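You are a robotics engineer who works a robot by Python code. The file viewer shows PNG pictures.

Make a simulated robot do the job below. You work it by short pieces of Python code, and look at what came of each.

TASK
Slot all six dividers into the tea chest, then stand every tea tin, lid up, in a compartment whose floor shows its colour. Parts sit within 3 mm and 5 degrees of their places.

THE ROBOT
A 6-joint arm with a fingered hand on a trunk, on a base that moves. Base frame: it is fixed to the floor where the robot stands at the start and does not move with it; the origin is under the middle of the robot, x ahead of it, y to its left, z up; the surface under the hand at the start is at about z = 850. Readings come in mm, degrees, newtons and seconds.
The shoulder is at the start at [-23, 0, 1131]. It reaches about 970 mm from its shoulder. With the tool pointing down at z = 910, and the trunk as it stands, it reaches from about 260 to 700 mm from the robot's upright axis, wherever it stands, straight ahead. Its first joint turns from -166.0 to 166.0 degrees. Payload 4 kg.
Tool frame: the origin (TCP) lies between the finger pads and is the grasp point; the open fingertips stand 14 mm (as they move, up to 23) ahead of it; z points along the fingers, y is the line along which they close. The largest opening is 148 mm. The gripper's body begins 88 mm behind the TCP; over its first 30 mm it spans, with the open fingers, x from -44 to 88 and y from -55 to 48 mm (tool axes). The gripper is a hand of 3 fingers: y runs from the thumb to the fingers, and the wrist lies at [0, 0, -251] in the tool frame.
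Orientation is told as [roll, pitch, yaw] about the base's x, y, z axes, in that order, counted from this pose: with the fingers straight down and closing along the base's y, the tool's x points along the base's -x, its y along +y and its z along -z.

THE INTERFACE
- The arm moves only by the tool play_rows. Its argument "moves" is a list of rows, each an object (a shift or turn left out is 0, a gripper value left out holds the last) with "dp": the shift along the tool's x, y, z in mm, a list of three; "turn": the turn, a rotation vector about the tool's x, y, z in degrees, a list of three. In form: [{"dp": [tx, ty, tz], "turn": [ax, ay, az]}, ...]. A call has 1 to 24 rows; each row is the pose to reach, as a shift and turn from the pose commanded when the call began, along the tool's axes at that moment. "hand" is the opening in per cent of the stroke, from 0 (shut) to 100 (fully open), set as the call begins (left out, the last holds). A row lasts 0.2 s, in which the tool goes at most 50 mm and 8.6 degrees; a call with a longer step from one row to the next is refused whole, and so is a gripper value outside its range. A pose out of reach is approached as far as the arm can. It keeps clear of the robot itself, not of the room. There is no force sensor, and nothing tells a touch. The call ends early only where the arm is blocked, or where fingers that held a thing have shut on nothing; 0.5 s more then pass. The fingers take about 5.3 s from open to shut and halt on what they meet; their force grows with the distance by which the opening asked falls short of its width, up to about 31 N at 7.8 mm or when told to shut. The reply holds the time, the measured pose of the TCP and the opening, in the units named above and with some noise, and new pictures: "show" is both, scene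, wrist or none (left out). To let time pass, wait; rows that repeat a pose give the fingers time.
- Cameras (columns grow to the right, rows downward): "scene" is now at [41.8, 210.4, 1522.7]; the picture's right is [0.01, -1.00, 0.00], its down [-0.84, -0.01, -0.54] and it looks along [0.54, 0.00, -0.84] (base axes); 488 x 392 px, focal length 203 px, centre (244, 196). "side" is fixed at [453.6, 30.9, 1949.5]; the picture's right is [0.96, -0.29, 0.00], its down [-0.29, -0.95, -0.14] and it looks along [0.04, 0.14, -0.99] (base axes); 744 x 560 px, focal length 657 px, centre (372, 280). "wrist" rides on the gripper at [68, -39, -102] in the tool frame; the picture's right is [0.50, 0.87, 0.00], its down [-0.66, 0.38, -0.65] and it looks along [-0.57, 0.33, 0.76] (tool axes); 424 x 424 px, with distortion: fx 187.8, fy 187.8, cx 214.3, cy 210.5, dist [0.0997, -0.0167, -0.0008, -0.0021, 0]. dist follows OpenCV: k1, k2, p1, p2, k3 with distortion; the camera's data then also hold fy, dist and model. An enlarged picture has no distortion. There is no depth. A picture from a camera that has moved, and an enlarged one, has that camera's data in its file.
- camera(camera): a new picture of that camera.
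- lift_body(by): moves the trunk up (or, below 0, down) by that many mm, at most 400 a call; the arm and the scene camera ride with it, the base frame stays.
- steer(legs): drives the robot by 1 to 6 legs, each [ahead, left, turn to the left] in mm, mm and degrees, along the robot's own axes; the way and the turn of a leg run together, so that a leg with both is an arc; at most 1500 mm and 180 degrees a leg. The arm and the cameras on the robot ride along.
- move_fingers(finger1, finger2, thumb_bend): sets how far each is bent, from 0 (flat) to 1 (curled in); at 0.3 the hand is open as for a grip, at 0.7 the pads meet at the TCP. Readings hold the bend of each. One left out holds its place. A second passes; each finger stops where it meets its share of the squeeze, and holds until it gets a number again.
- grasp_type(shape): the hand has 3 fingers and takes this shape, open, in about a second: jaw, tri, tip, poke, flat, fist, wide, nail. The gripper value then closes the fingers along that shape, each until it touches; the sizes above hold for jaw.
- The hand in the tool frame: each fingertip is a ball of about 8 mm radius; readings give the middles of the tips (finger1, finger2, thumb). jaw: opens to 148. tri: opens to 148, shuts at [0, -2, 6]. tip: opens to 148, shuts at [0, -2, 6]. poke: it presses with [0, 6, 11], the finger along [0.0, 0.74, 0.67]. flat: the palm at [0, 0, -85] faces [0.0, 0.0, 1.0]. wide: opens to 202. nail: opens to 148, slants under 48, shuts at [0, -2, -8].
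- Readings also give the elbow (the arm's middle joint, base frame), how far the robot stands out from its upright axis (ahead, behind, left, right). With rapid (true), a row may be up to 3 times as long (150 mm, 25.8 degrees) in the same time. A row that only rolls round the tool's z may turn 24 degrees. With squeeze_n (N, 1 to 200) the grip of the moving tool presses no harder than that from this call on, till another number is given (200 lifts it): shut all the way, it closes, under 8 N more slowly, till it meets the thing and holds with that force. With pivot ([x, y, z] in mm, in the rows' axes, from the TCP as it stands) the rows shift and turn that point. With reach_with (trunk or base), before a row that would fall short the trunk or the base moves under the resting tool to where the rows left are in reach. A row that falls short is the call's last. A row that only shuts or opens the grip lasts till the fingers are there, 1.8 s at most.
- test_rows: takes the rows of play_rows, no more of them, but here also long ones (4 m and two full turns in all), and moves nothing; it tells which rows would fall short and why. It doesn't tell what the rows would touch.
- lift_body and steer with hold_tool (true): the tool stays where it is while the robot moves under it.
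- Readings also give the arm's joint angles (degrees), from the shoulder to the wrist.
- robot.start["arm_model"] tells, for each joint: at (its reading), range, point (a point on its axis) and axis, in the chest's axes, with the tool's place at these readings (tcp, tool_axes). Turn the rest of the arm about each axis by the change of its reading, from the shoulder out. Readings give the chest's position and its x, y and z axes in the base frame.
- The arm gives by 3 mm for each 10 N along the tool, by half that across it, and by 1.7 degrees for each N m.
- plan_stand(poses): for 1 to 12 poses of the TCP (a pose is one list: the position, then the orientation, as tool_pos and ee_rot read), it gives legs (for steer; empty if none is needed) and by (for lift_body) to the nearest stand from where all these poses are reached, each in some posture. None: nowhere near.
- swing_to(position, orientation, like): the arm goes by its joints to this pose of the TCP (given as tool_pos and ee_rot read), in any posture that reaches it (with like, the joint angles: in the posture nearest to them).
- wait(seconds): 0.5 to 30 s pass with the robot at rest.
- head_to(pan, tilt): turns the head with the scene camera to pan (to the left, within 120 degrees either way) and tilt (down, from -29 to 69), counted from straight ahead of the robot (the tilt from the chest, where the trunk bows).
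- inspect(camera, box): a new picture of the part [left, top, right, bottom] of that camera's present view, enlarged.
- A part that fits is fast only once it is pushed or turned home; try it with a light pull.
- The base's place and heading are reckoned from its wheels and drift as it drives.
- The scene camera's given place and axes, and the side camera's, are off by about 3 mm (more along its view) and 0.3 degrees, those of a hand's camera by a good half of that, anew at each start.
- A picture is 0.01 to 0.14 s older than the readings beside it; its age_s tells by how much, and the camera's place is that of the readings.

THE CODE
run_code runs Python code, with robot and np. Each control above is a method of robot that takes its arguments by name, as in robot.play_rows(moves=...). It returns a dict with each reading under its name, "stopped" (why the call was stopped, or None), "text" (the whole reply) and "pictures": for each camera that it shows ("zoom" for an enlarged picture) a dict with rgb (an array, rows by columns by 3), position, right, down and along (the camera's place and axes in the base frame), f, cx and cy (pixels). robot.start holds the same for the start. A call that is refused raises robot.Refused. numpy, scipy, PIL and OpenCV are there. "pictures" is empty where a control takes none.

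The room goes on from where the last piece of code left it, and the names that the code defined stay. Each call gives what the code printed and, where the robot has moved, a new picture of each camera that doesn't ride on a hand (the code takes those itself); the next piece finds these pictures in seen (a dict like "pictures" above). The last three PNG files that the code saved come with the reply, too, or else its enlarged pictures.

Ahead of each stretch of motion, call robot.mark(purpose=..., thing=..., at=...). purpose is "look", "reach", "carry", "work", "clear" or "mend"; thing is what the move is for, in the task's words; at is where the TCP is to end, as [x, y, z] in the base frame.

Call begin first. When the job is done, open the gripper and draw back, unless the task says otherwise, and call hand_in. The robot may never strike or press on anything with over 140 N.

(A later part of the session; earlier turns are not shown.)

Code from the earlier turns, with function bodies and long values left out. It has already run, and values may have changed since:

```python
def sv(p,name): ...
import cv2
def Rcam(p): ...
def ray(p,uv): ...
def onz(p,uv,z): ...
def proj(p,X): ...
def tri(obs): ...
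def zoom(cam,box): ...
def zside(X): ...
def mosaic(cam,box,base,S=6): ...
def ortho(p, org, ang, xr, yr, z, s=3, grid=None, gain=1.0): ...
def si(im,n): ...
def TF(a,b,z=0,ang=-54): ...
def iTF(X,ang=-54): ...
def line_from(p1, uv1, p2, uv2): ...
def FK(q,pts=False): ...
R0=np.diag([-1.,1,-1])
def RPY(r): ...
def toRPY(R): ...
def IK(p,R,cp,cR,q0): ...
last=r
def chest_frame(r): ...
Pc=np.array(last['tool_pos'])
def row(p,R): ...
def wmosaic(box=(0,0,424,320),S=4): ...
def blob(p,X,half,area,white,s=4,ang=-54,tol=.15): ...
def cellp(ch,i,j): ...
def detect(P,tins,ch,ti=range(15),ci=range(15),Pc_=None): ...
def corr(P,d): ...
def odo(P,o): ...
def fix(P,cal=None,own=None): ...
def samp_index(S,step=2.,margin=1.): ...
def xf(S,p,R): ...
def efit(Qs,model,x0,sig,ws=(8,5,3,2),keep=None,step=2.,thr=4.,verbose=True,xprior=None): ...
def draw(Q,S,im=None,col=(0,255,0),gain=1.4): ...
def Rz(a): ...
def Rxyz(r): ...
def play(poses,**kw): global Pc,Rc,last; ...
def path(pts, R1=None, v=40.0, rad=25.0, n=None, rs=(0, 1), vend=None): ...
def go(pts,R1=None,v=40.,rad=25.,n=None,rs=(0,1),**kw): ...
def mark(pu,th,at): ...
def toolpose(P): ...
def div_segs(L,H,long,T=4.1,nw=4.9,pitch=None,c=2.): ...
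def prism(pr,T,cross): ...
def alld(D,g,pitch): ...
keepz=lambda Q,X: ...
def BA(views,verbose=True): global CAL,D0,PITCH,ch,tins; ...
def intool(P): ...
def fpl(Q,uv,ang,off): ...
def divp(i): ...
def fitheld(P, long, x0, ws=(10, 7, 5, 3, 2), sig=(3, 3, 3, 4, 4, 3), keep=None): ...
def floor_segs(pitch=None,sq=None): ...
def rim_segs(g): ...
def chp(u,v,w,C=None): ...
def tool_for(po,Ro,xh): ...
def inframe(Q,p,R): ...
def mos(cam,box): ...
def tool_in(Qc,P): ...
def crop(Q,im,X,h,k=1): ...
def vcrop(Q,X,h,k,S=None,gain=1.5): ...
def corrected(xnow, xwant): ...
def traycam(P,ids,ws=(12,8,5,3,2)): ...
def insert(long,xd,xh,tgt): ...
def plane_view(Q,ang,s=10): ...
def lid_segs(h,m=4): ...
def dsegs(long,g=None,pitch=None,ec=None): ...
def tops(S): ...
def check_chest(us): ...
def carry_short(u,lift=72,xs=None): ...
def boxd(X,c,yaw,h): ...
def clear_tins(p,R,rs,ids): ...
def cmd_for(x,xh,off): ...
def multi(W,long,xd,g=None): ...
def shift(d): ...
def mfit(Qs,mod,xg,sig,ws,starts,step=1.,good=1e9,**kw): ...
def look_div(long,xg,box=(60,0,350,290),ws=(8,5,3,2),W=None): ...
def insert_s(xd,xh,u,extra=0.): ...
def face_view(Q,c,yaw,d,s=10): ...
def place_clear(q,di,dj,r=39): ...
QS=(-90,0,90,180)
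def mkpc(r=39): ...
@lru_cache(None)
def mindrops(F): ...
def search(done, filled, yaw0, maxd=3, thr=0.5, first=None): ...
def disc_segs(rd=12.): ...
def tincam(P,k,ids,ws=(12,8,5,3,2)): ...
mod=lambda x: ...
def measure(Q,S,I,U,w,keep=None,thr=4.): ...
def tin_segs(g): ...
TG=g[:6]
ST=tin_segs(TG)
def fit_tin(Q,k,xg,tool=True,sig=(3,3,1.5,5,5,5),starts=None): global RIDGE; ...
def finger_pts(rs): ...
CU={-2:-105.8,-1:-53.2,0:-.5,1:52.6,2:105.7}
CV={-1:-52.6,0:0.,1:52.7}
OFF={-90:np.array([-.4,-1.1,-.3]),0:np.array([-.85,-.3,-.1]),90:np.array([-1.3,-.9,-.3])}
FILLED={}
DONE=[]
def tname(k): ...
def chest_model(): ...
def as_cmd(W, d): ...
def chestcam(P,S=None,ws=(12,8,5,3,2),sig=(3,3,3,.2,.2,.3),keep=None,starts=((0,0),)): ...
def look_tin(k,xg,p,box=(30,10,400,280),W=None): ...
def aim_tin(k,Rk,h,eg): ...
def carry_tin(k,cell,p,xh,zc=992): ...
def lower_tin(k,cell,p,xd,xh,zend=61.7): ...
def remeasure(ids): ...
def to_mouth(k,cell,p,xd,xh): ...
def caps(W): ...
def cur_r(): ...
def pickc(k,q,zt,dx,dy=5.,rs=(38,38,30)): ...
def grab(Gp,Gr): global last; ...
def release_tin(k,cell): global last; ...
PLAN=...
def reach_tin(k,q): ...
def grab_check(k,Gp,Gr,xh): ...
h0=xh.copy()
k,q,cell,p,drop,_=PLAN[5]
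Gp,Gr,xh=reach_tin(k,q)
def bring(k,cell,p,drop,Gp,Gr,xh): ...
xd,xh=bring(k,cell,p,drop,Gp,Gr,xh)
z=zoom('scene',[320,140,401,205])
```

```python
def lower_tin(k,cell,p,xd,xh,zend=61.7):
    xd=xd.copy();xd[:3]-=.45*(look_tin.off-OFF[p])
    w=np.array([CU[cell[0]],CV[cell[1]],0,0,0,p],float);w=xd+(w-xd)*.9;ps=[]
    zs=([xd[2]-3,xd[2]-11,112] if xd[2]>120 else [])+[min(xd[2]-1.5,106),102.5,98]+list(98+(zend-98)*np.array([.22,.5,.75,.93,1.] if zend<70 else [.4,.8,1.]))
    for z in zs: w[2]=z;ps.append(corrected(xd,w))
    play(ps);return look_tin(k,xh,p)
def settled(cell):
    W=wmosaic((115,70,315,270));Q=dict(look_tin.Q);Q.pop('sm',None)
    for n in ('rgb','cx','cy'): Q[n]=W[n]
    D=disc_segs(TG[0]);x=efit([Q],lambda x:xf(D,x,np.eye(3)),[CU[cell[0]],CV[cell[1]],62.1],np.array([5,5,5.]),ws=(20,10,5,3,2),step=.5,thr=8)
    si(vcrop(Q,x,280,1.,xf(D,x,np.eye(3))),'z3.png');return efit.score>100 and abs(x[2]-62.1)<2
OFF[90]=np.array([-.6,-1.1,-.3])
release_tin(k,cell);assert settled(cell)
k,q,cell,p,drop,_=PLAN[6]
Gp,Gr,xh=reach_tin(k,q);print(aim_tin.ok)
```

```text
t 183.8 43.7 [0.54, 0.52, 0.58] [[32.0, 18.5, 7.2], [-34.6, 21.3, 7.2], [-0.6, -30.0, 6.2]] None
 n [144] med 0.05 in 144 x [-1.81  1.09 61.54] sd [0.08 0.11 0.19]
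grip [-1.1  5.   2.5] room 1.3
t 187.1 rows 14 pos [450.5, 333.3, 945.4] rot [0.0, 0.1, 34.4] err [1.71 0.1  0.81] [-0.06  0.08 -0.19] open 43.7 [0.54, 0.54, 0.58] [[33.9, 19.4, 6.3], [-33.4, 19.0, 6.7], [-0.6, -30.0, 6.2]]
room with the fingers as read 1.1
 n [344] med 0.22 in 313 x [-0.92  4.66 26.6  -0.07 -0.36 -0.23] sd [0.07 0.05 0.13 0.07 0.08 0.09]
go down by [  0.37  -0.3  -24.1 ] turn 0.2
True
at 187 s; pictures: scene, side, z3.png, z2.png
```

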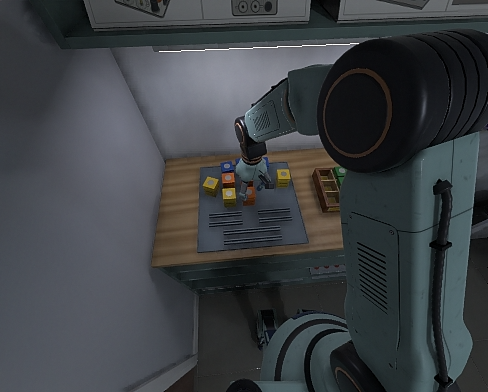

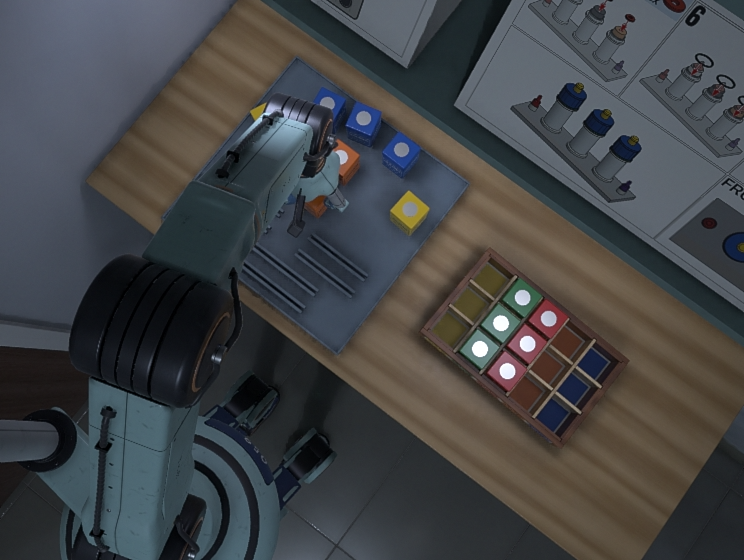

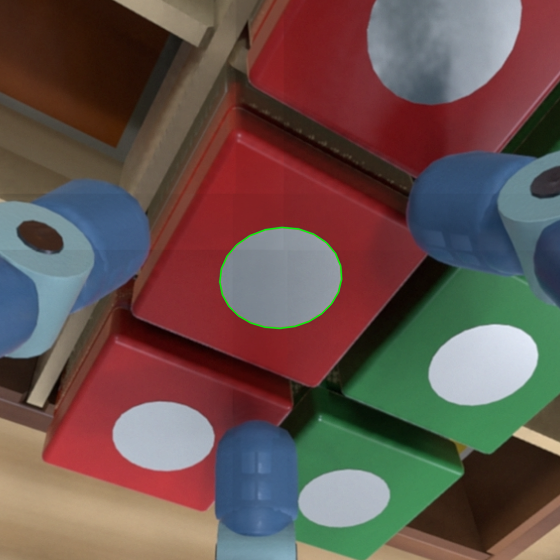

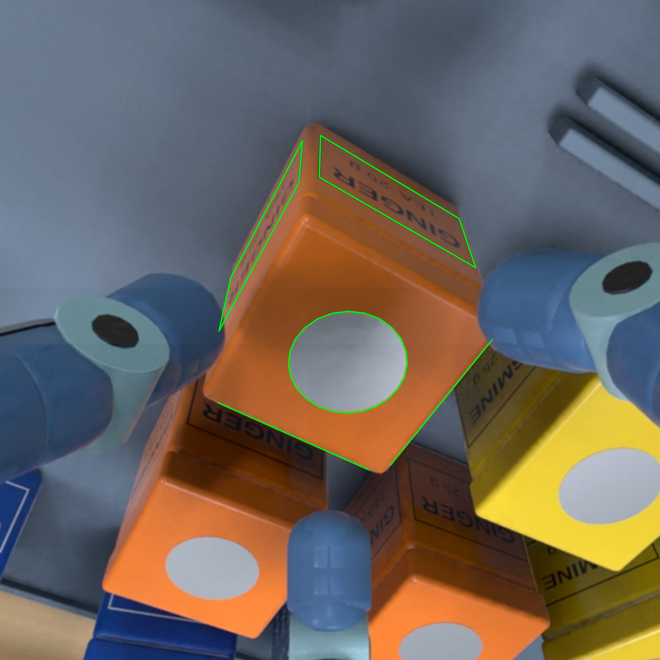

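```python
def cycle(i):
    global k,q,cell,p,drop,Gp,Gr,xh,xd
    assert aim_tin.ok and PLAN[i][0]==k
    xd,xh=bring(k,cell,p,drop,Gp-[0,0,.6],Gr,xh)
    release_tin(k,cell);assert settled(cell),'not settled'
    if i<14:
        k,q,cell,p,drop,_=PLAN[i+1];print('NEXT',tname(k),PLAN[i+1])
        Gp,Gr,xh=reach_tin(k,q);print(aim_tin.ok)
cycle(6)
```

```text
t 188.1 rows 4 pos [450.1, 333.8, 919.3] rot [0.0, 0.0, 34.6] err [ 1.33  1.08 -0.59] [-0.   -0.   -0.22] open 43.7 [0.54, 0.54, 0.58] [[33.9, 19.4, 6.3], [-33.4, 19.0, 6.7], [-0.6, -30.0, 6.2]]
t 189.3 34.9 [0.55, 0.55, 0.62] [[29.6, 17.1, 10.1], [-29.9, 17.1, 9.4], [0.2, -24.0, 6.0]] None
 n [319] med 0.18 in 307 x [-0.13  5.26  2.34  0.21  0.   -0.22] sd [0.07 0.05 0.11 0.08 0.07 0.08]
t 193.0 rows 17 pos [687.2, -75.6, 992.6] rot [0.3, 0.0, 32.8] err [ 0.9  -1.58  0.13] [ 0.07  0.05 -0.05] open 34.9 [0.55, 0.55, 0.61] [[29.6, 17.1, 10.1], [-29.9, 17.1, 9.4], [0.2, -24.0, 6.0]]
 n [324] med 0.17 in 299 x [-0.23  6.02  2.82  2.16 -0.09  0.23] sd [0.08 0.05 0.13 0.08 0.07 0.08]
 n [956] med 0.23 in 807 x [-0.23 -0.66 -0.67 -0.1  -0.01  0.07] sd [0.03 0.06 0.07 0.04 0.02 0.02]
tool-cmd (chest) [-0.41 -0.75  0.27] tin [ 52.03 -52.11 132.08  -1.99  -0.15  89.34] bottom [ 54.13 -51.98  71.82]
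t 194.4 rows 5 pos [686.6, -76.1, 966.9] rot [2.1, -0.1, 33.2] err [ 0.29 -1.32 -0.26] [ 0.04 -0.26 -0.31] open 34.9 [0.55, 0.55, 0.61] [[29.6, 17.1, 10.1], [-29.9, 17.1, 9.4], [0.2, -24.0, 6.0]]
 n [325] med 0.10 in 298 x [-0.36  6.07  3.07  2.23 -0.03  0.33] sd [0.06 0.05 0.09 0.07 0.07 0.07]
 n [821] med 0.23 in 737 x [-0.36  0.2   0.27 -0.02  0.07  0.02] sd [0.02 0.05 0.07 0.04 0.02 0.02]
tool-cmd (chest) [-0.39 -1.35 -0.51] tin [ 52.54 -53.05 105.96  -0.09  -0.14  89.73] bottom [ 52.64 -52.9   45.66]
t 196.4 rows 8 pos [687.7, -75.9, 922.1] rot [2.1, 0.3, 33.7] err [ 1.03 -1.19 -0.7 ] [-0.18 -0.07 -0.05] open 34.9 [0.55, 0.55, 0.61] [[29.6, 17.1, 10.1], [-29.9, 17.1, 9.4], [0.2, -24.0, 6.0]]
 n [193] med 0.29 in 143 x [1.3  4.8  0.27 3.22 1.1  0.8 ] sd [0.08 0.09 0.14 0.21 0.16 0.25]
 n [637] med 0.24 in 552 x [-0.14  0.01  0.11 -0.05  0.03 -0.03] sd [0.02 0.05 0.04 0.03 0.03 0.02]
tool-cmd (chest) [-0.47 -1.13 -0.41] tin [ 53.99 -54.19  64.46  -1.03   1.52  89.88] bottom [ 55.07 -55.79   4.19]
Traceback (most recent call last):
  File "code82", line 9, in <module>
    cycle(6)
    ~~~~~^^^
  File "code82", line 4, in cycle
    xd,xh=bring(k,cell,p,drop,Gp-[0,0,.6],Gr,xh)
          ~~~~~^^^^^^^^^^^^^^^^^^^^^^^^^^^^^^^^^
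  File "code80", line 9, in bring
    xd,xh=lower_tin(k,cell,p,xd,xh,zend=ze);assert abs(xd[2]-ze-.3)<1.3 and last['tool_pos'][2]-Pc[2]<2.5,'not down'
                                                   ^^^^^^^^^^^^^^^^^^^^^^^^^^^^^^^^^^^^^^^^^^^^^^^^^^^^^^
AssertionError: not down
at 196 s; pictures: scene, side, z2.png, z1.png
```

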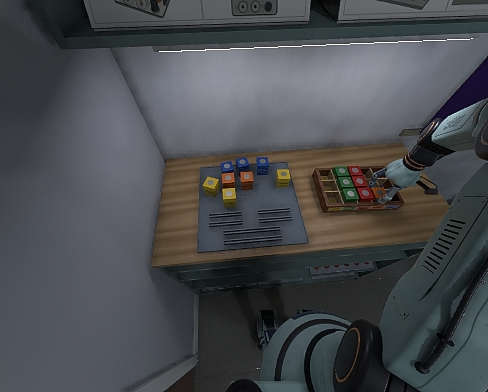

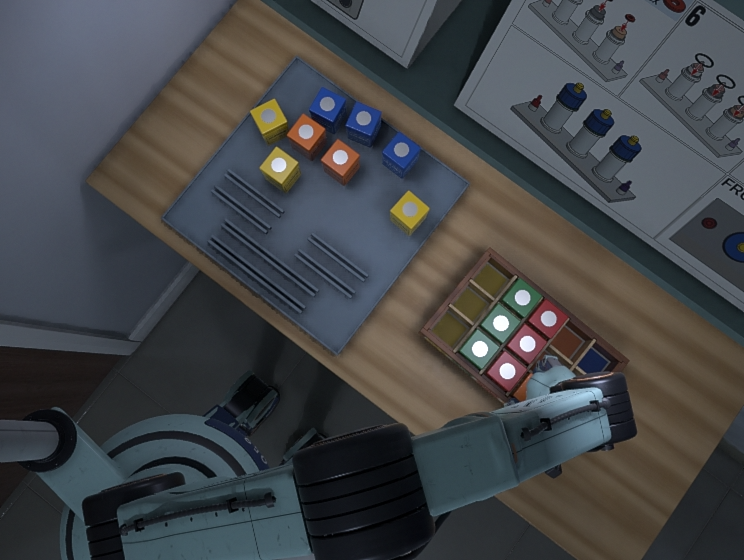

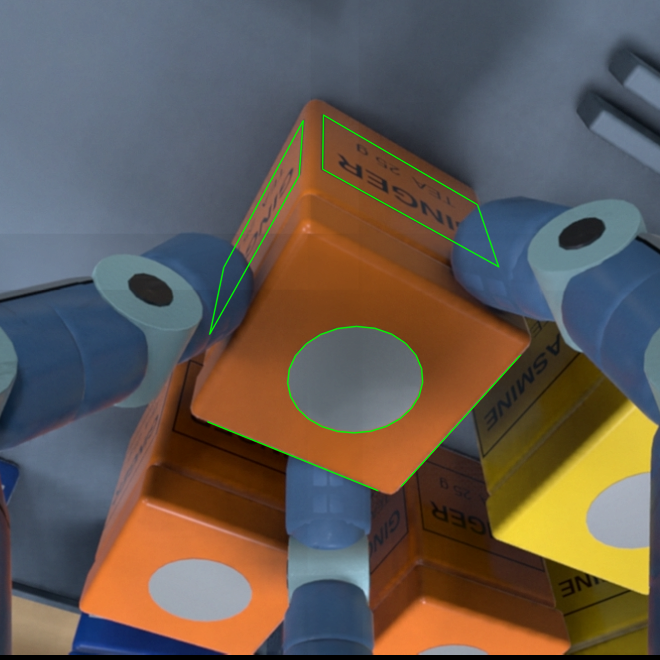

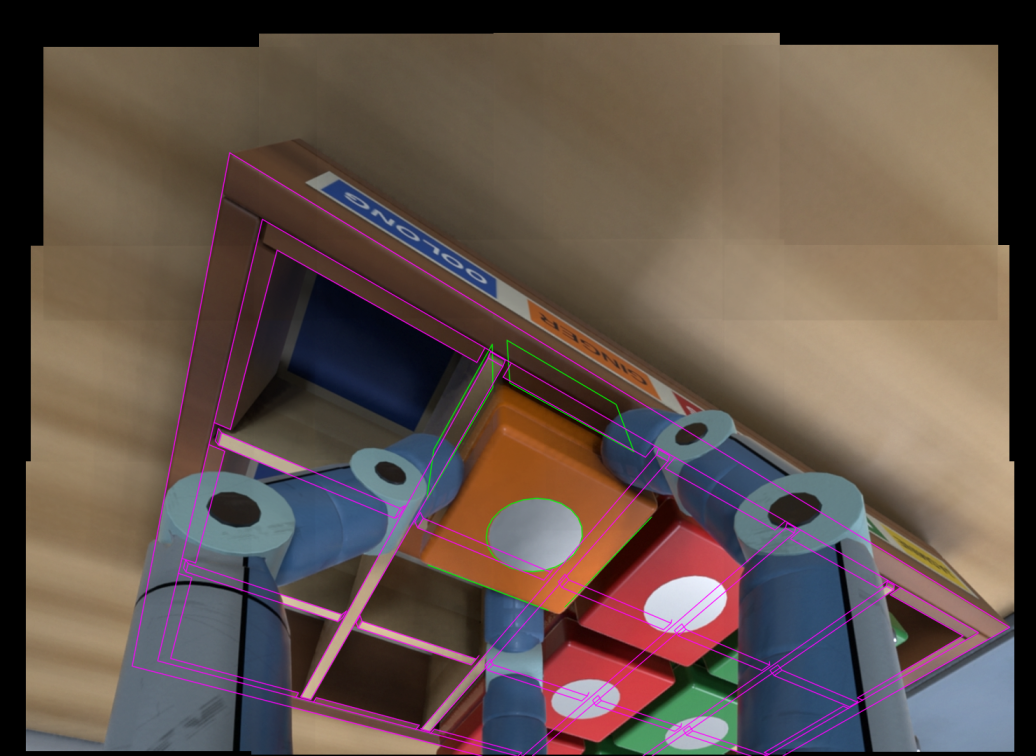

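```python
_fit_tin=fit_tin;INSIDE=False
def fit_tin(Q,k,xg,**kw):
    if not INSIDE: return _fit_tin(Q,k,xg,**kw)
    xg=np.array(xg,float);D=disc_segs(TG[0]);R=Rxyz(xg[3:])@R0
    x=efit([Q],lambda y:xf(D,y,R),xg[:3],np.array([9,9,9.]),ws=(30,15,6,3,2),step=.3,thr=8)
    return np.r_[x,xg[3:]],xf(ST,x,R)
_lower=lower_tin
def lower_tin(*a,**kw):
    global INSIDE
    INSIDE=True
    try: return _lower(*a,**kw)
    finally: INSIDE=False
def bring(k,cell,p,drop,Gp,Gr,xh):
    h0=grab_check(k,Gp,Gr,xh);g=h0.copy()
    g+=[0,.6,.6,1.5,0,0] if h0[2]>2 else [0,.3,.3,.6,0,0]
    xd,xh=carry_tin(k,cell,p,g,zc=995);bring.x=(xd,xh);assert look_tin.ok,'look'
    if abs(xh[1]-g[1])>1.5 or abs(xh[3:5]-g[3:5]).max()>1.8:
        h0=xh.copy();xd,xh=to_mouth(k,cell,p,xd,xh);bring.x=(xd,xh)
        assert look_tin.ok and abs(xh[1]-h0[1])<.5 and abs(xh[3]-h0[3])<.7,'creeping'
    ze=82.3-xh[2] if drop else 61.7
    xd,xh=lower_tin(k,cell,p,xd,xh,zend=ze);assert abs(xd[2]-ze)<1.7 and last['tool_pos'][2]-Pc[2]<2.5,'not down'
    return xd,xh
INSIDE=True;xd,xh=look_tin(k,[-.36,6.07,3.07,2.23,0,.33],p);INSIDE=False
assert abs(xd[2]-61.8)<1.5
release_tin(k,cell);assert settled(cell)
k,q,cell,p,drop,_=PLAN[7]
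Gp,Gr,xh=reach_tin(k,q);print(aim_tin.ok)
```

```text
n [240] med 0.08 in 240 x [-0.11  6.01  2.63] sd [0.08 0.06 0.13]
 n [651] med 0.24 in 565 x [-0.14  0.    0.11 -0.04  0.04 -0.02] sd [0.02 0.04 0.04 0.03 0.03 0.02]
tool-cmd (chest) [-0.48 -1.13 -0.41] tin [ 52.67 -52.82  62.14  -0.04   0.4   90.3 ] bottom [ 52.71 -53.24   1.84]
t 197.6 47.0 [0.52, 0.53, 0.58] [[34.5, 20.5, 7.7], [-32.3, 19.8, 7.2], [0.5, -29.8, 6.3]] None
 n [144] med 0.04 in 144 x [ 52.52 -52.64  62.02] sd [0.08 0.1  0.15]
grip [-1.1  5.   2.5] room 2.8
t 201.2 rows 16 pos [508.4, 374.6, 944.6] rot [0.3, 0.1, 35.5] err [1.91 0.17 0.01] [ 0.19  0.26 -0.05] open 43.9 [0.54, 0.54, 0.58] [[33.3, 19.5, 6.3], [-33.5, 19.2, 5.6], [0.5, -29.8, 6.3]]
room with the fingers as read 2.4
 n [346] med 0.23 in 300 x [-0.52  4.41 25.61  0.33 -0.27  0.01] sd [0.08 0.05 0.13 0.06 0.09 0.09]
go down by [  0.45  -0.62 -23.12] turn -0.0
True
at 201 s; pictures: scene, side, z1.png, z3.png, z2.png
```

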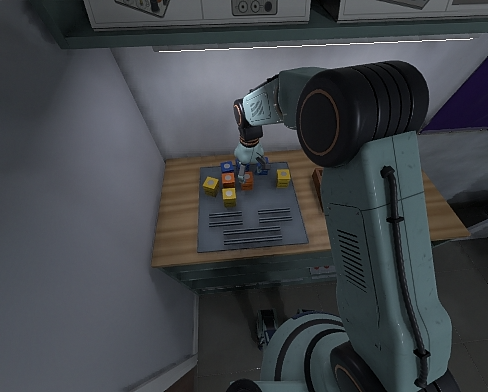

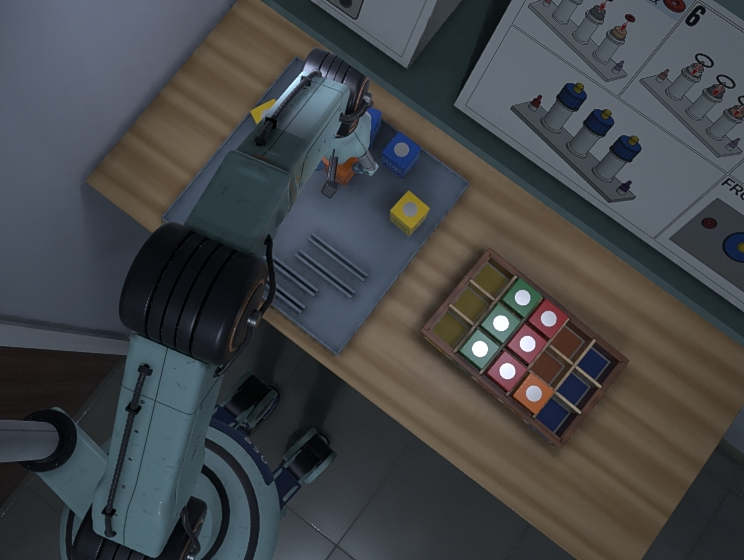

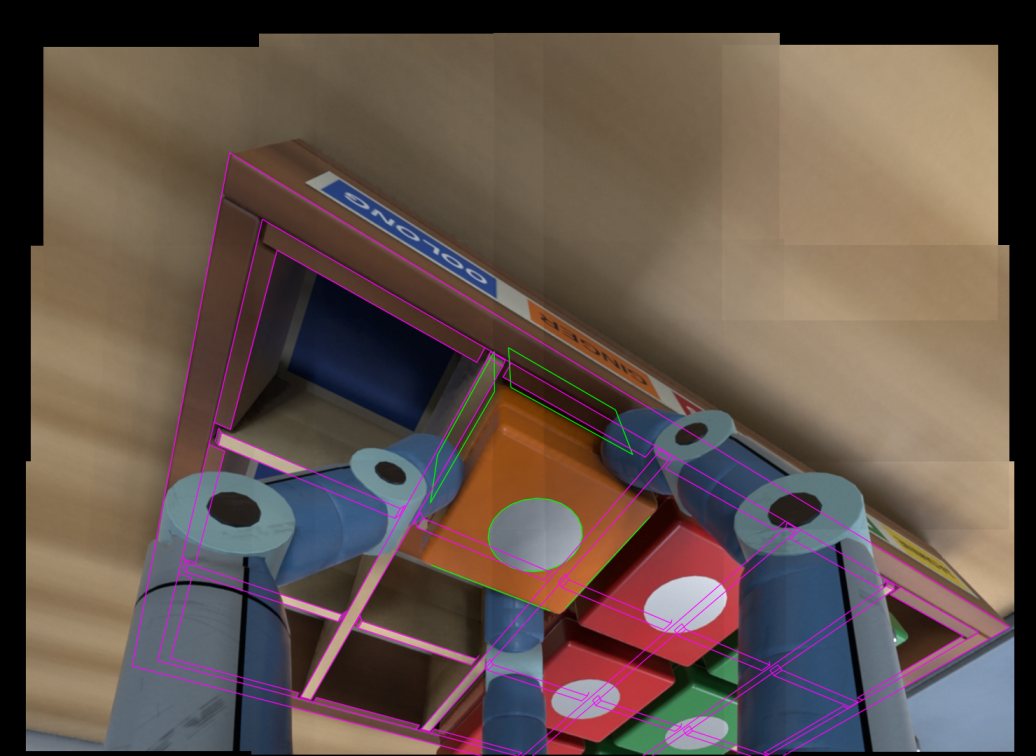

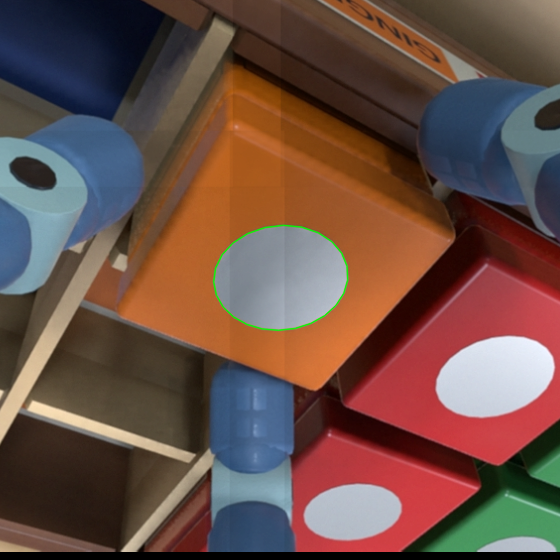

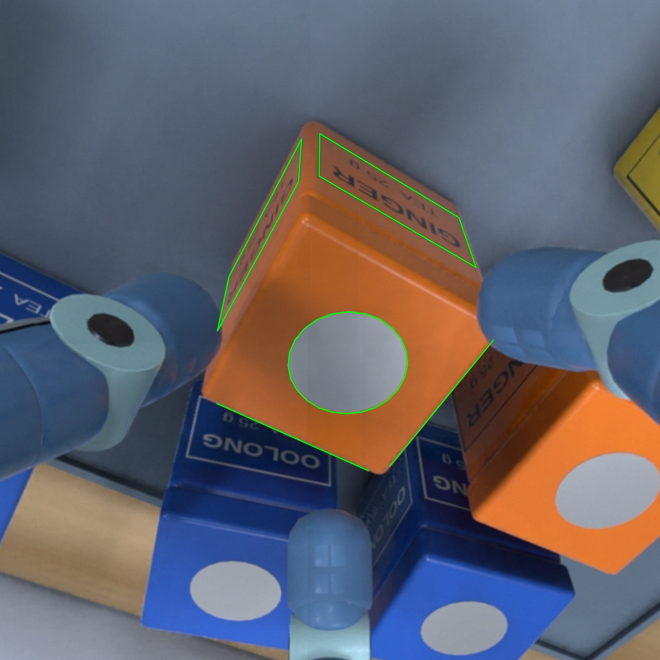

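```python
cycle(7)
```

```text
t 202.4 rows 4 pos [507.8, 374.0, 920.5] rot [0.3, 0.2, 35.5] err [ 1.54  0.29 -0.37] [ 0.13  0.34 -0.04] open 43.9 [0.54, 0.54, 0.58] [[33.3, 19.5, 6.3], [-33.5, 19.2, 5.6], [0.5, -29.8, 6.3]]
t 203.7 35.4 [0.55, 0.55, 0.62] [[28.8, 16.9, 10.5], [-28.9, 17.4, 10.6], [-0.4, -23.6, 6.5]] None
 n [311] med 0.20 in 283 x [ 0.13  5.31  3.25  0.32 -0.18 -1.78] sd [0.08 0.05 0.12 0.1  0.08 0.1 ]
t 207.4 rows 17 pos [775.1, -19.0, 993.7] rot [1.9, 0.1, 31.4] err [ 0.06 -1.86 -0.11] [ 0.14 -0.07  0.1 ] open 35.4 [0.55, 0.55, 0.61] [[28.8, 16.9, 10.5], [-28.9, 17.4, 10.6], [-0.2, -23.4, 5.1]]
 n [329] med 0.12 in 316 x [-0.22  6.17  4.12  2.47  0.2  -1.58] sd [0.06 0.05 0.1  0.07 0.07 0.07]
 n [1009] med 0.21 in 906 x [ 0.    0.5   0.12 -0.17 -0.07  0.1 ] sd [0.02 0.03 0.04 0.04 0.02 0.01]
tool-cmd (chest) [-0.36 -2.11 -0.33] tin [ 52.58  52.05 131.72  -0.59   0.15  89.83] bottom [53.2  51.89 71.42]
t 210.0 rows 11 pos [776.0, -17.4, 924.5] rot [2.2, 0.1, 31.4] err [ 0.72 -0.23  0.78] [-0.13 -0.09 -0.05] open 35.4 [0.55, 0.55, 0.61] [[28.8, 16.9, 10.5], [-28.9, 17.4, 10.6], [-0.2, -23.4, 5.1]]
 n [240] med 0.08 in 240 x [-0.    6.04  3.68] sd [0.08 0.06 0.13]
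 n [680] med 0.32 in 542 x [ 0.46 -0.24  0.13 -0.04  0.09 -0.01] sd [0.02 0.04 0.04 0.05 0.02 0.01]
tool-cmd (chest) [-1.17 -0.91 -0.3 ] tin [52.04 53.22 62.14 -0.17  0.18 89.85] bottom [52.22 53.03  1.84]
t 211.3 44.8 [0.53, 0.53, 0.58] [[33.4, 18.1, 7.2], [-34.3, 19.0, 6.8], [0.2, -30.2, 5.8]] None
 n [144] med 0.05 in 144 x [51.31 53.26 61.75] sd [0.08 0.11 0.16]
NEXT blue tea tin (2, 90, (2, 1), 90, False, 11.1)
grip [0.2 5.  1. ] room 10.8
t 215.0 rows 17 pos [566.9, 427.2, 942.5] rot [-0.2, 0.3, 49.5] err [ 3.15 -1.18 -0.59] [-0.36  0.04 -0.23] open 44.4 [0.54, 0.54, 0.58] [[32.8, 19.4, 5.8], [-33.3, 19.2, 6.4], [0.2, -30.2, 5.8]]
room with the fingers as read 10.7
 n [383] med 0.14 in 348 x [-0.24  5.32 24.32 -0.09 -0.22 -0.43] sd [0.06 0.05 0.11 0.08 0.07 0.07]
go down by [ -0.32   0.3  -23.32] turn 0.4
True
at 215 s; pictures: scene, side, z1.png, z3.png, z2.png
```

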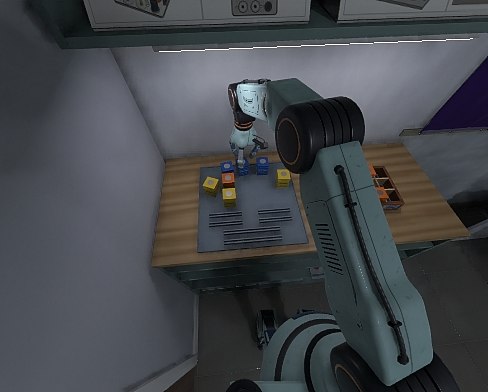

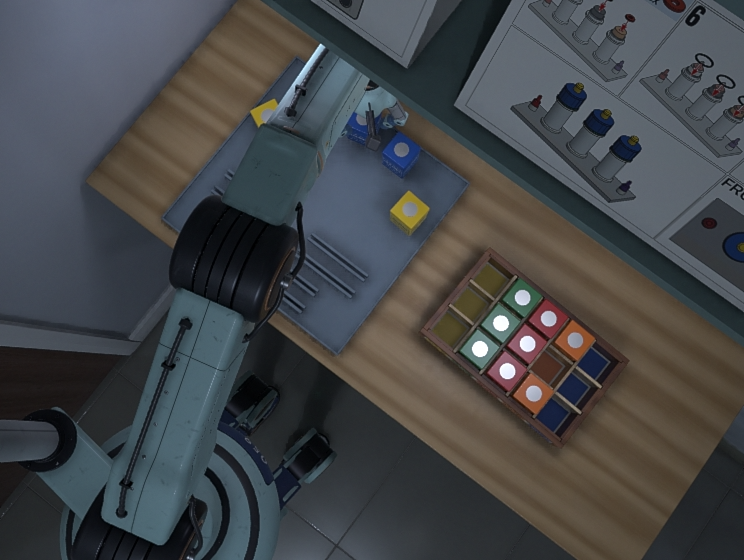

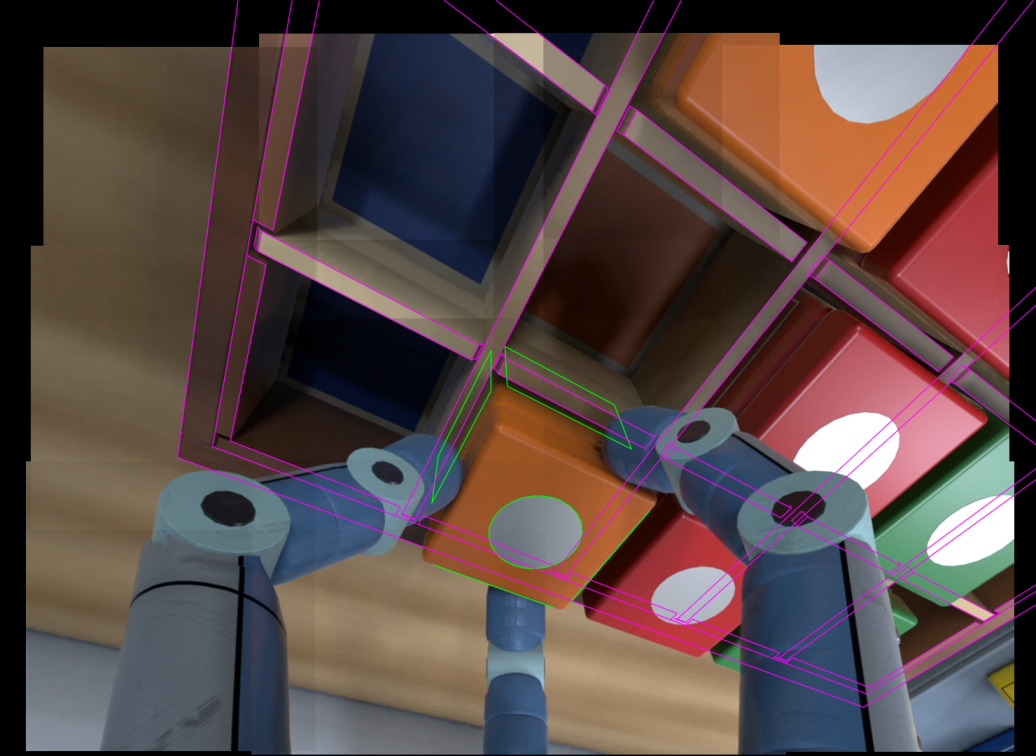

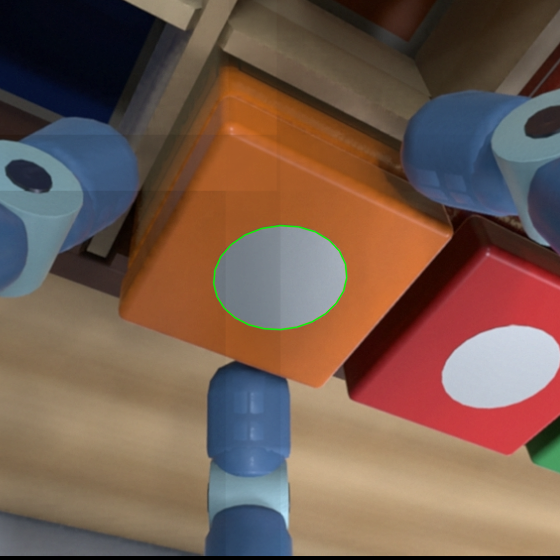

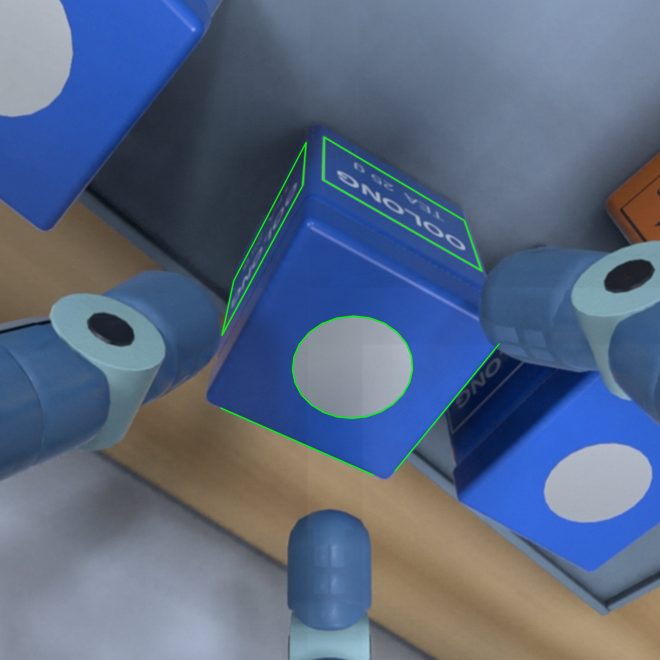

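```python
PC_={(k_,q_):np.max([pickc(k_,q_,2.,dx) for dx in (-1.3,0,1.3)],0) for k_ in range(15) for q_ in QS}
best=search(DONE+[2],list(FILLED)+[(2,1)],33,maxd=3,thr=.8);print(best[0],best[4])
PLAN=PLAN[:9]+list(best[4])
cycle(8)
```

```text
1548.3042403586833 ((11, 0, (-2, -1), -90, False, 6.4), (9, -90, (-2, 1), -90, False, 20.0), (3, -90, (2, 0), 0, False, 20.0), (6, 0, (1, 0), 0, True, 8.8), (1, 0, (2, -1), 0, True, 20.0), (5, 0, (-2, 0), 0, True, 20.0))
t 216.1 rows 4 pos [565.1, 427.4, 918.6] rot [-0.2, 0.2, 50.1] err [ 1.29 -1.41 -0.57] [-0.28 -0.03 -0.07] open 44.4 [0.54, 0.54, 0.58] [[32.8, 19.4, 5.8], [-33.3, 19.2, 6.4], [0.2, -30.2, 5.8]]
t 217.3 35.6 [0.55, 0.55, 0.61] [[28.8, 16.7, 9.8], [-28.7, 17.2, 9.5], [-1.0, -24.2, 6.4]] None
 n [321] med 0.11 in 292 x [ 0.19  5.63  2.12  0.44 -0.13  0.15] sd [0.06 0.05 0.1  0.07 0.07 0.08]
t 221.5 rows 19 pos [804.7, -62.3, 992.5] rot [2.1, 0.1, 33.3] err [ 0.31 -0.55 -0.16] [0.14 0.07 0.08] open 35.4 [0.55, 0.55, 0.61] [[28.8, 16.7, 9.8], [-29.6, 17.5, 10.3], [-1.0, -24.2, 6.4]]
 n [328] med 0.06 in 322 x [ 0.05  5.9   2.66  1.74 -0.68  0.2 ] sd [0.05 0.04 0.08 0.06 0.06 0.07]
 n [869] med 0.29 in 704 x [ 0.49  0.24 -0.08 -0.16 -0.04 -0.01] sd [0.05 0.03 0.06 0.04 0.03 0.01]
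tool-cmd (chest) [-1.01 -1.7  -0.16] tin [105.62  52.23 132.21   0.36  -0.6   89.99] bottom [105.24  52.87  71.92]
t 223.9 rows 11 pos [805.8, -62.2, 922.3] rot [1.6, 0.7, 33.5] err [ 1.3  -0.66  0.06] [-0.03  0.02  0.27] open 35.4 [0.55, 0.55, 0.61] [[28.8, 16.7, 9.8], [-29.6, 17.5, 10.3], [-1.0, -24.2, 6.4]]
 n [240] med 0.05 in 240 x [0.16 5.86 2.3 ] sd [0.08 0.05 0.12]
 n [510] med 0.30 in 364 x [ 0.43 -0.1  -0.22 -0.06  0.06  0.06] sd [0.05 0.06 0.06 0.05 0.03 0.02]
tool-cmd (chest) [-1.04 -1.19  0.1 ] tin [105.55  52.81  62.34  -0.21  -0.01  90.01] bottom [105.77  52.82   2.04]
t 225.1 46.9 [0.52, 0.54, 0.58] [[36.1, 20.2, 7.7], [-32.8, 19.5, 6.6], [-0.1, -29.8, 6.4]] None
 n [144] med 0.04 in 144 x [105.24  53.13  62.25] sd [0.07 0.1  0.15]
NEXT yellow tea tin (11, 0, (-2, -1), -90, False, 6.4)
grip [0.2 5.  1. ] room 4.8
t 229.4 rows 20 pos [402.6, 394.1, 943.4] rot [0.1, -0.3, -53.7] err [0.86 1.68 0.31] [-0.18 -0.26 -0.18] open 43.4 [0.54, 0.54, 0.58] [[32.1, 19.4, 5.6], [-32.7, 19.0, 5.9], [-0.1, -29.8, 6.4]]
room with the fingers as read 5.1
 n [345] med 0.14 in 324 x [-0.11  4.74 25.03  0.27  0.24 -0.33] sd [0.06 0.05 0.13 0.09 0.06 0.08]
go down by [  0.41  -0.25 -24.03] turn 0.3
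True
at 229 s; pictures: scene, side, z1.png, z3.png, z2.png
```

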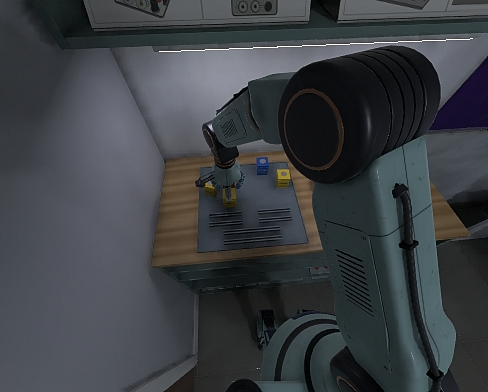

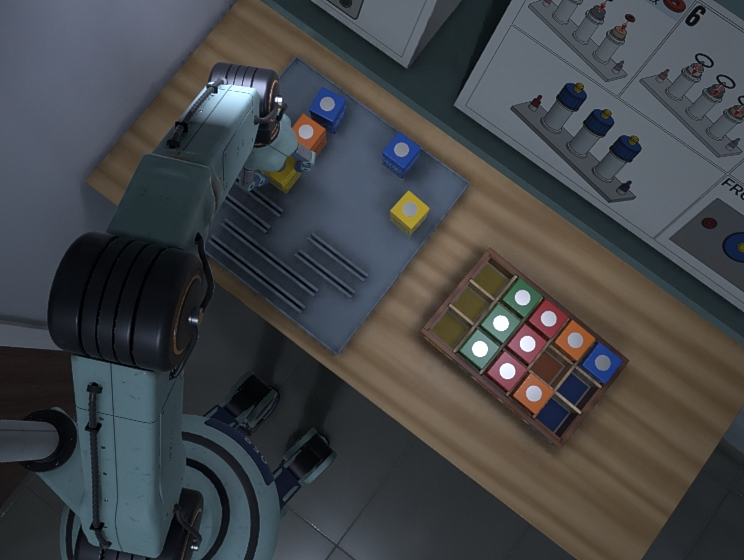

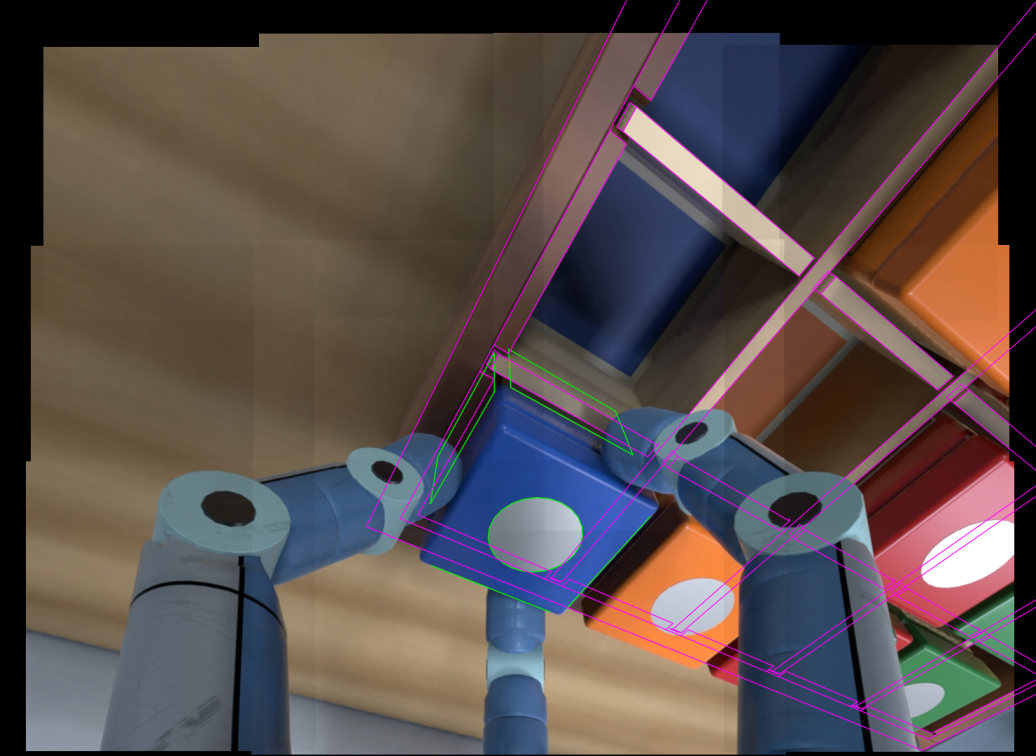

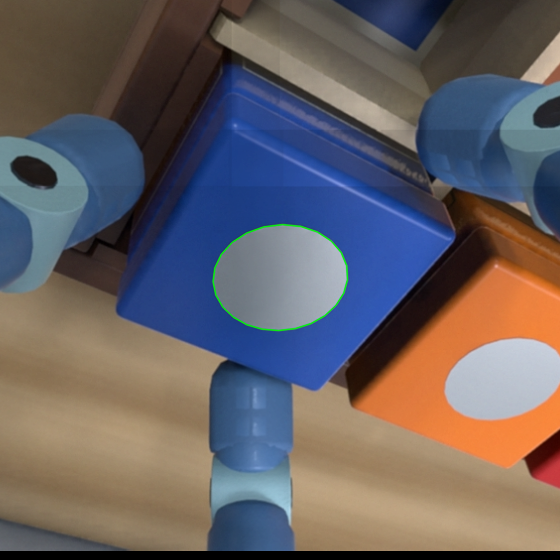

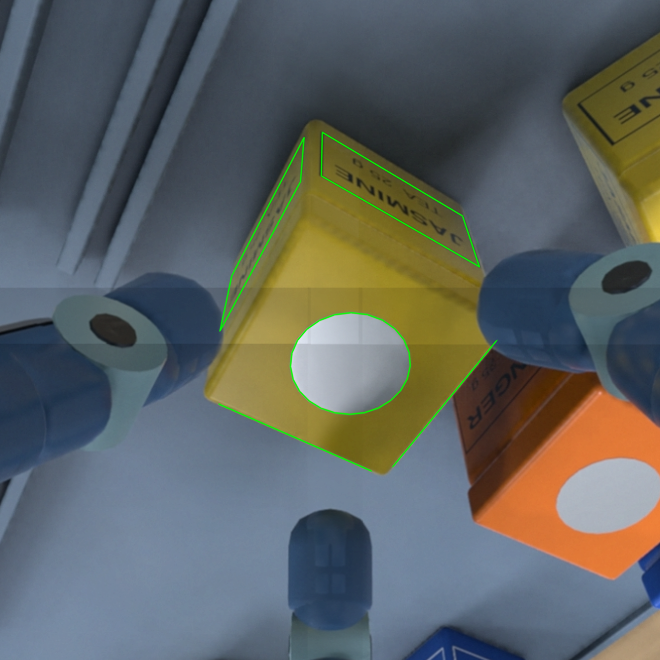

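```python
OFF[-90]=np.array([-.5,-1.3,-.3])
cycle(9)
```

```text
t 230.5 rows 4 pos [402.4, 393.5, 918.9] rot [0.3, -0.3, -53.2] err [0.62 1.55 0.44] [-0.06 -0.42 -0.01] open 43.4 [0.54, 0.54, 0.58] [[32.1, 19.4, 5.6], [-32.7, 19.0, 5.9], [-0.1, -29.8, 6.4]]
t 231.7 35.6 [0.55, 0.55, 0.62] [[28.0, 16.7, 8.9], [-29.9, 17.5, 10.2], [-0.1, -24.2, 5.7]] None
 n [307] med 0.14 in 278 x [0.35 5.34 1.22 0.53 0.18 0.31] sd [0.06 0.05 0.1  0.09 0.07 0.1 ]
t 236.0 rows 20 pos [593.8, 66.4, 991.6] rot [1.3, -0.2, -146.9] err [-0.02 -1.55  0.04] [-0.15 -0.08 -0.28] open 35.6 [0.55, 0.55, 0.62] [[30.0, 17.8, 9.8], [-29.9, 17.5, 10.2], [-0.1, -24.2, 5.7]]
 n [324] med 0.13 in 307 x [ 0.57  6.2   1.49  1.91 -0.13  0.08] sd [0.06 0.04 0.09 0.07 0.07 0.08]
 n [751] med 0.33 in 523 x [-1.08 -0.12 -0.17 -0.25 -0.05  0.07] sd [0.05 0.04 0.07 0.05 0.04 0.01]
tool-cmd (chest) [ 0.64 -1.62 -0.26] tin [-104.1   -52.74  132.09   -0.63   -0.14  -90.11] bottom [-104.76  -52.88   71.8 ]
t 238.6 rows 11 pos [593.9, 68.9, 921.5] rot [1.9, -0.2, -146.4] err [0.69 0.05 0.38] [-0.24 -0.    0.12] open 35.6 [0.55, 0.55, 0.62] [[28.9, 17.1, 9.8], [-29.9, 17.5, 10.2], [0.1, -23.4, 6.1]]
 n [240] med 0.07 in 240 x [0.29 6.34 1.58] sd [0.08 0.06 0.12]
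 n [336] med 0.17 in 273 x [ 0.27 -0.18 -0.71  0.07 -0.36  0.05] sd [0.05 0.07 0.07 0.08 0.04 0.02]
tool-cmd (chest) [-0.43 -0.93  1.17] tin [-106.1   -52.29   63.04   -0.34   -0.41  -89.58] bottom [-106.46  -52.73    2.74]
t 239.7 45.0 [0.53, 0.53, 0.58] [[33.0, 18.8, 6.8], [-32.8, 18.9, 7.4], [0.3, -29.8, 5.8]] None
 n [144] med 0.15 in 144 x [-106.2   -52.33   63.25] sd [0.09 0.12 0.18]
NEXT yellow tea tin (9, -90, (-2, 1), -90, False, 20.0)
grip [0.2 5.  1. ] room 20.0
t 241.8 rows 8 pos [585.3, 268.1, 943.1] rot [0.1, -0.3, -148.4] err [1.15 0.05 0.01] [-0.24  0.2   0.05] open 44.1 [0.54, 0.54, 0.58] [[33.8, 19.0, 6.2], [-33.4, 19.2, 5.7], [0.3, -29.8, 5.8]]
room with the fingers as read 20.0
 n [347] med 0.15 in 346 x [ 0.52  4.96 25.18  0.12  0.2   0.03] sd [0.05 0.05 0.1  0.08 0.05 0.07]
go down by [  0.04   0.23 -24.18] turn -0.0
True
at 242 s; pictures: scene, side, z1.png, z3.png, z2.png
```

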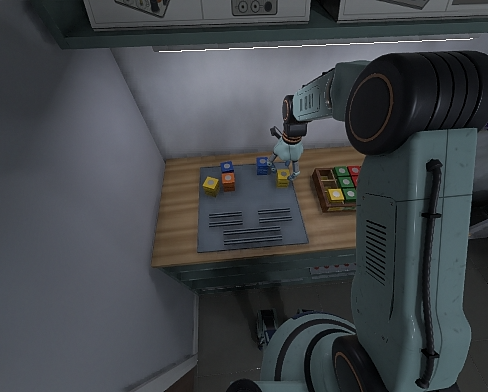

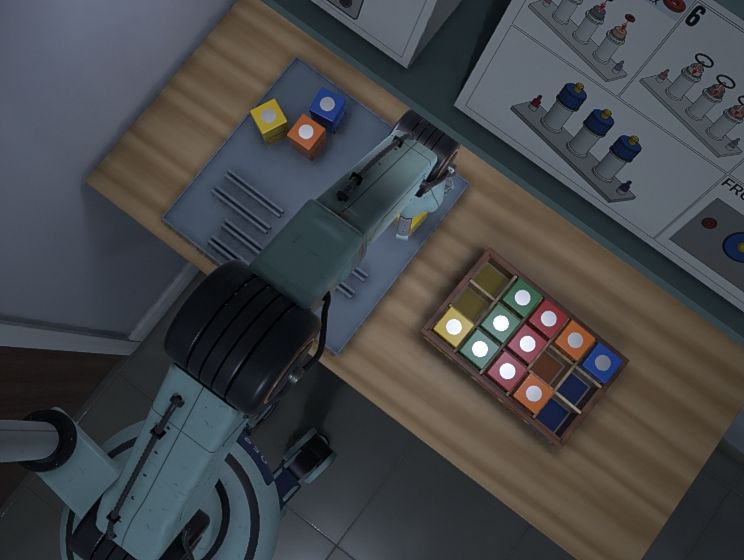

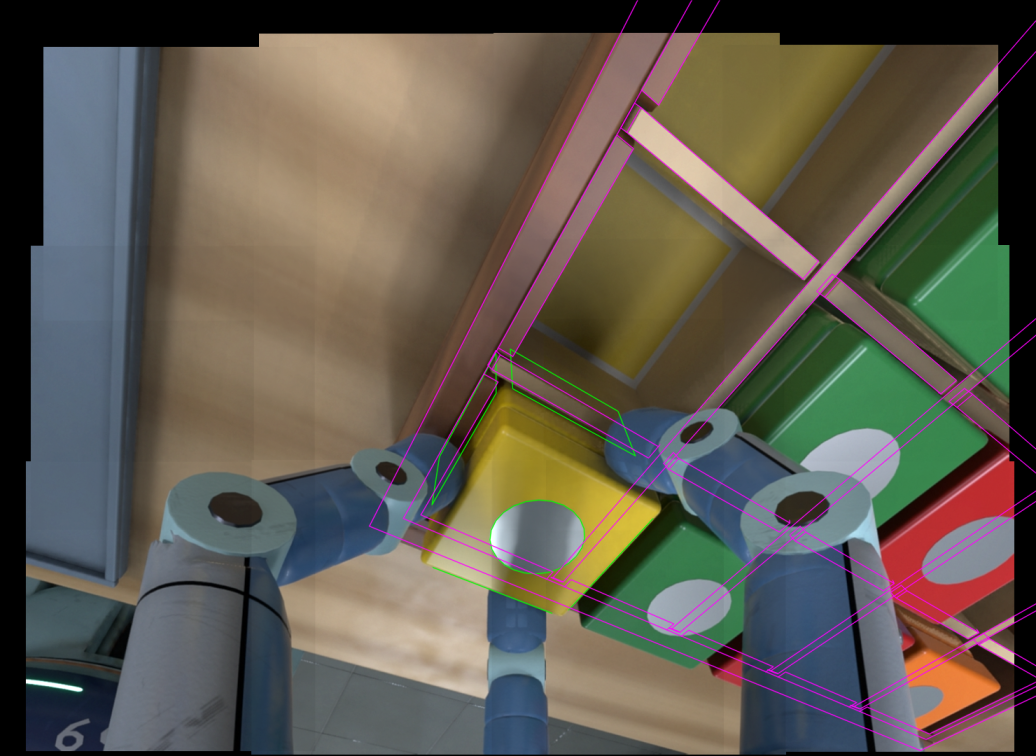

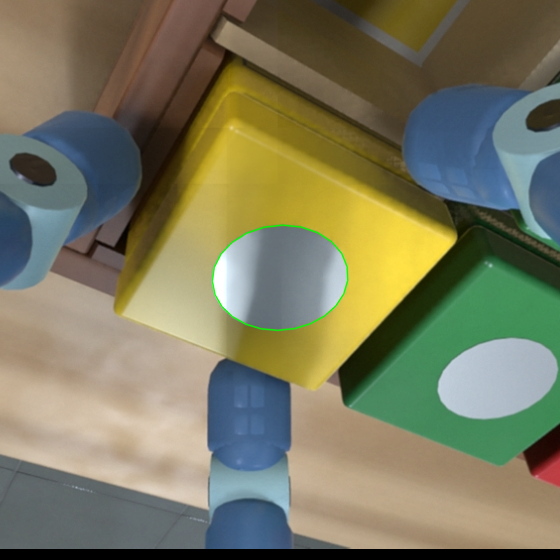

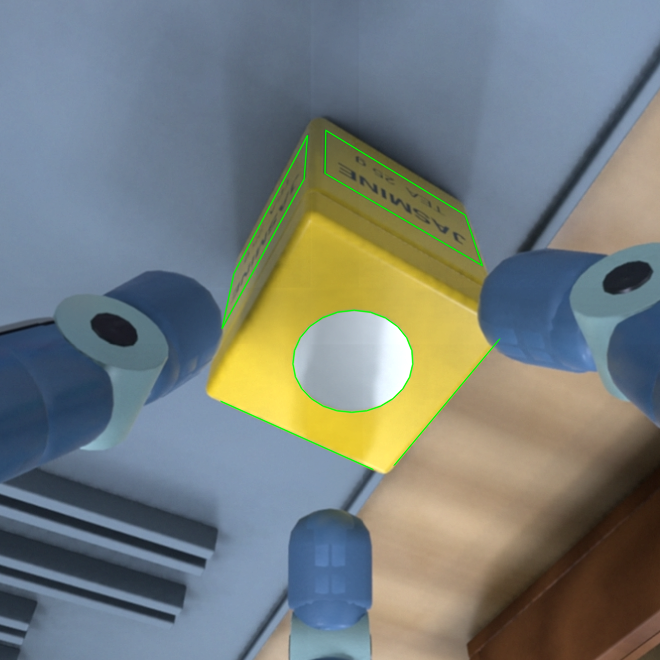

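```python
cycle(10)
```

```text
t 243.0 rows 4 pos [586.6, 267.0, 917.1] rot [0.0, -0.3, -148.4] err [ 2.25 -1.15 -1.21] [-0.16  0.26  0.08] open 44.1 [0.54, 0.54, 0.58] [[33.8, 19.0, 6.2], [-33.4, 19.2, 5.7], [0.3, -29.8, 5.8]]
t 244.2 35.8 [0.55, 0.55, 0.6] [[28.7, 17.4, 8.6], [-29.5, 17.2, 10.1], [0.5, -24.6, 5.7]] None
 n [321] med 0.10 in 314 x [0.35 5.27 0.45 0.44 0.16 0.  ] sd [0.06 0.04 0.08 0.07 0.07 0.07]
t 246.1 rows 8 pos [682.3, 124.0, 990.7] rot [0.9, -0.2, -147.2] err [ 0.16 -1.35 -0.1 ] [ 0.1   0.11 -0.27] open 35.8 [0.55, 0.55, 0.6] [[29.1, 17.1, 10.6], [-29.5, 17.2, 10.1], [-0.2, -24.4, 5.1]]
 n [324] med 0.12 in 310 x [ 0.4   5.68  0.92  1.84 -0.31  0.01] sd [0.06 0.05 0.09 0.07 0.07 0.07]
 n [403] med 0.32 in 279 x [-0.38 -0.23 -0.04 -0.02 -0.14  0.01] sd [0.13 0.11 0.22 0.08 0.09 0.03]
tool-cmd (chest) [ 0.21 -1.1   0.03] tin [-104.97   52.94  132.14   -0.99   -0.38  -90.23] bottom [-106.02   52.54   71.86]
t 248.8 rows 11 pos [682.9, 125.1, 920.5] rot [2.0, 0.3, -146.6] err [ 1.16 -0.57  0.07] [ 0.02 -0.13  0.12] open 35.8 [0.55, 0.55, 0.6] [[29.1, 17.1, 10.6], [-29.5, 17.2, 10.1], [-0.2, -24.4, 5.1]]
 n [240] med 0.09 in 240 x [0.1  5.91 1.39] sd [0.08 0.06 0.13]
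 n [207] med 0.16 in 164 x [-0.48 -0.89 -0.83 -0.78 -0.08 -0.05] sd [0.1  0.54 0.53 0.36 0.14 0.05]
tool-cmd (chest) [ 0.03 -1.37  1.41] tin [-105.37   52.29   62.8     0.19    0.75  -89.58] bottom [-105.17   53.08    2.51]
t 250.1 46.3 [0.52, 0.52, 0.58] [[34.9, 20.0, 7.2], [-35.2, 20.1, 7.3], [0.4, -30.2, 6.1]] None
 n [144] med 0.25 in 135 x [-105.15   52.11   62.57] sd [0.1  0.14 0.21]
NEXT blue tea tin (3, -90, (2, 0), 0, False, 20.0)
grip [0.2 5.  1. ] room 20.0
t 252.4 rows 10 pos [600.3, 368.0, 942.2] rot [0.3, -0.2, -145.6] err [-0.02  1.29 -0.89] [-0.36 -0.01 -0.18] open 43.5 [0.54, 0.54, 0.59] [[32.3, 18.1, 5.7], [-33.4, 19.2, 6.6], [0.4, -30.2, 6.1]]
room with the fingers as read 20.0
 n [395] med 0.08 in 366 x [ 0.96  5.67 24.68  0.37  0.12 -0.15] sd [0.05 0.05 0.09 0.07 0.05 0.07]
go down by [  0.81   0.7  -23.67] turn 0.2
True
at 252 s; pictures: scene, side, z1.png, z3.png, z2.png
```

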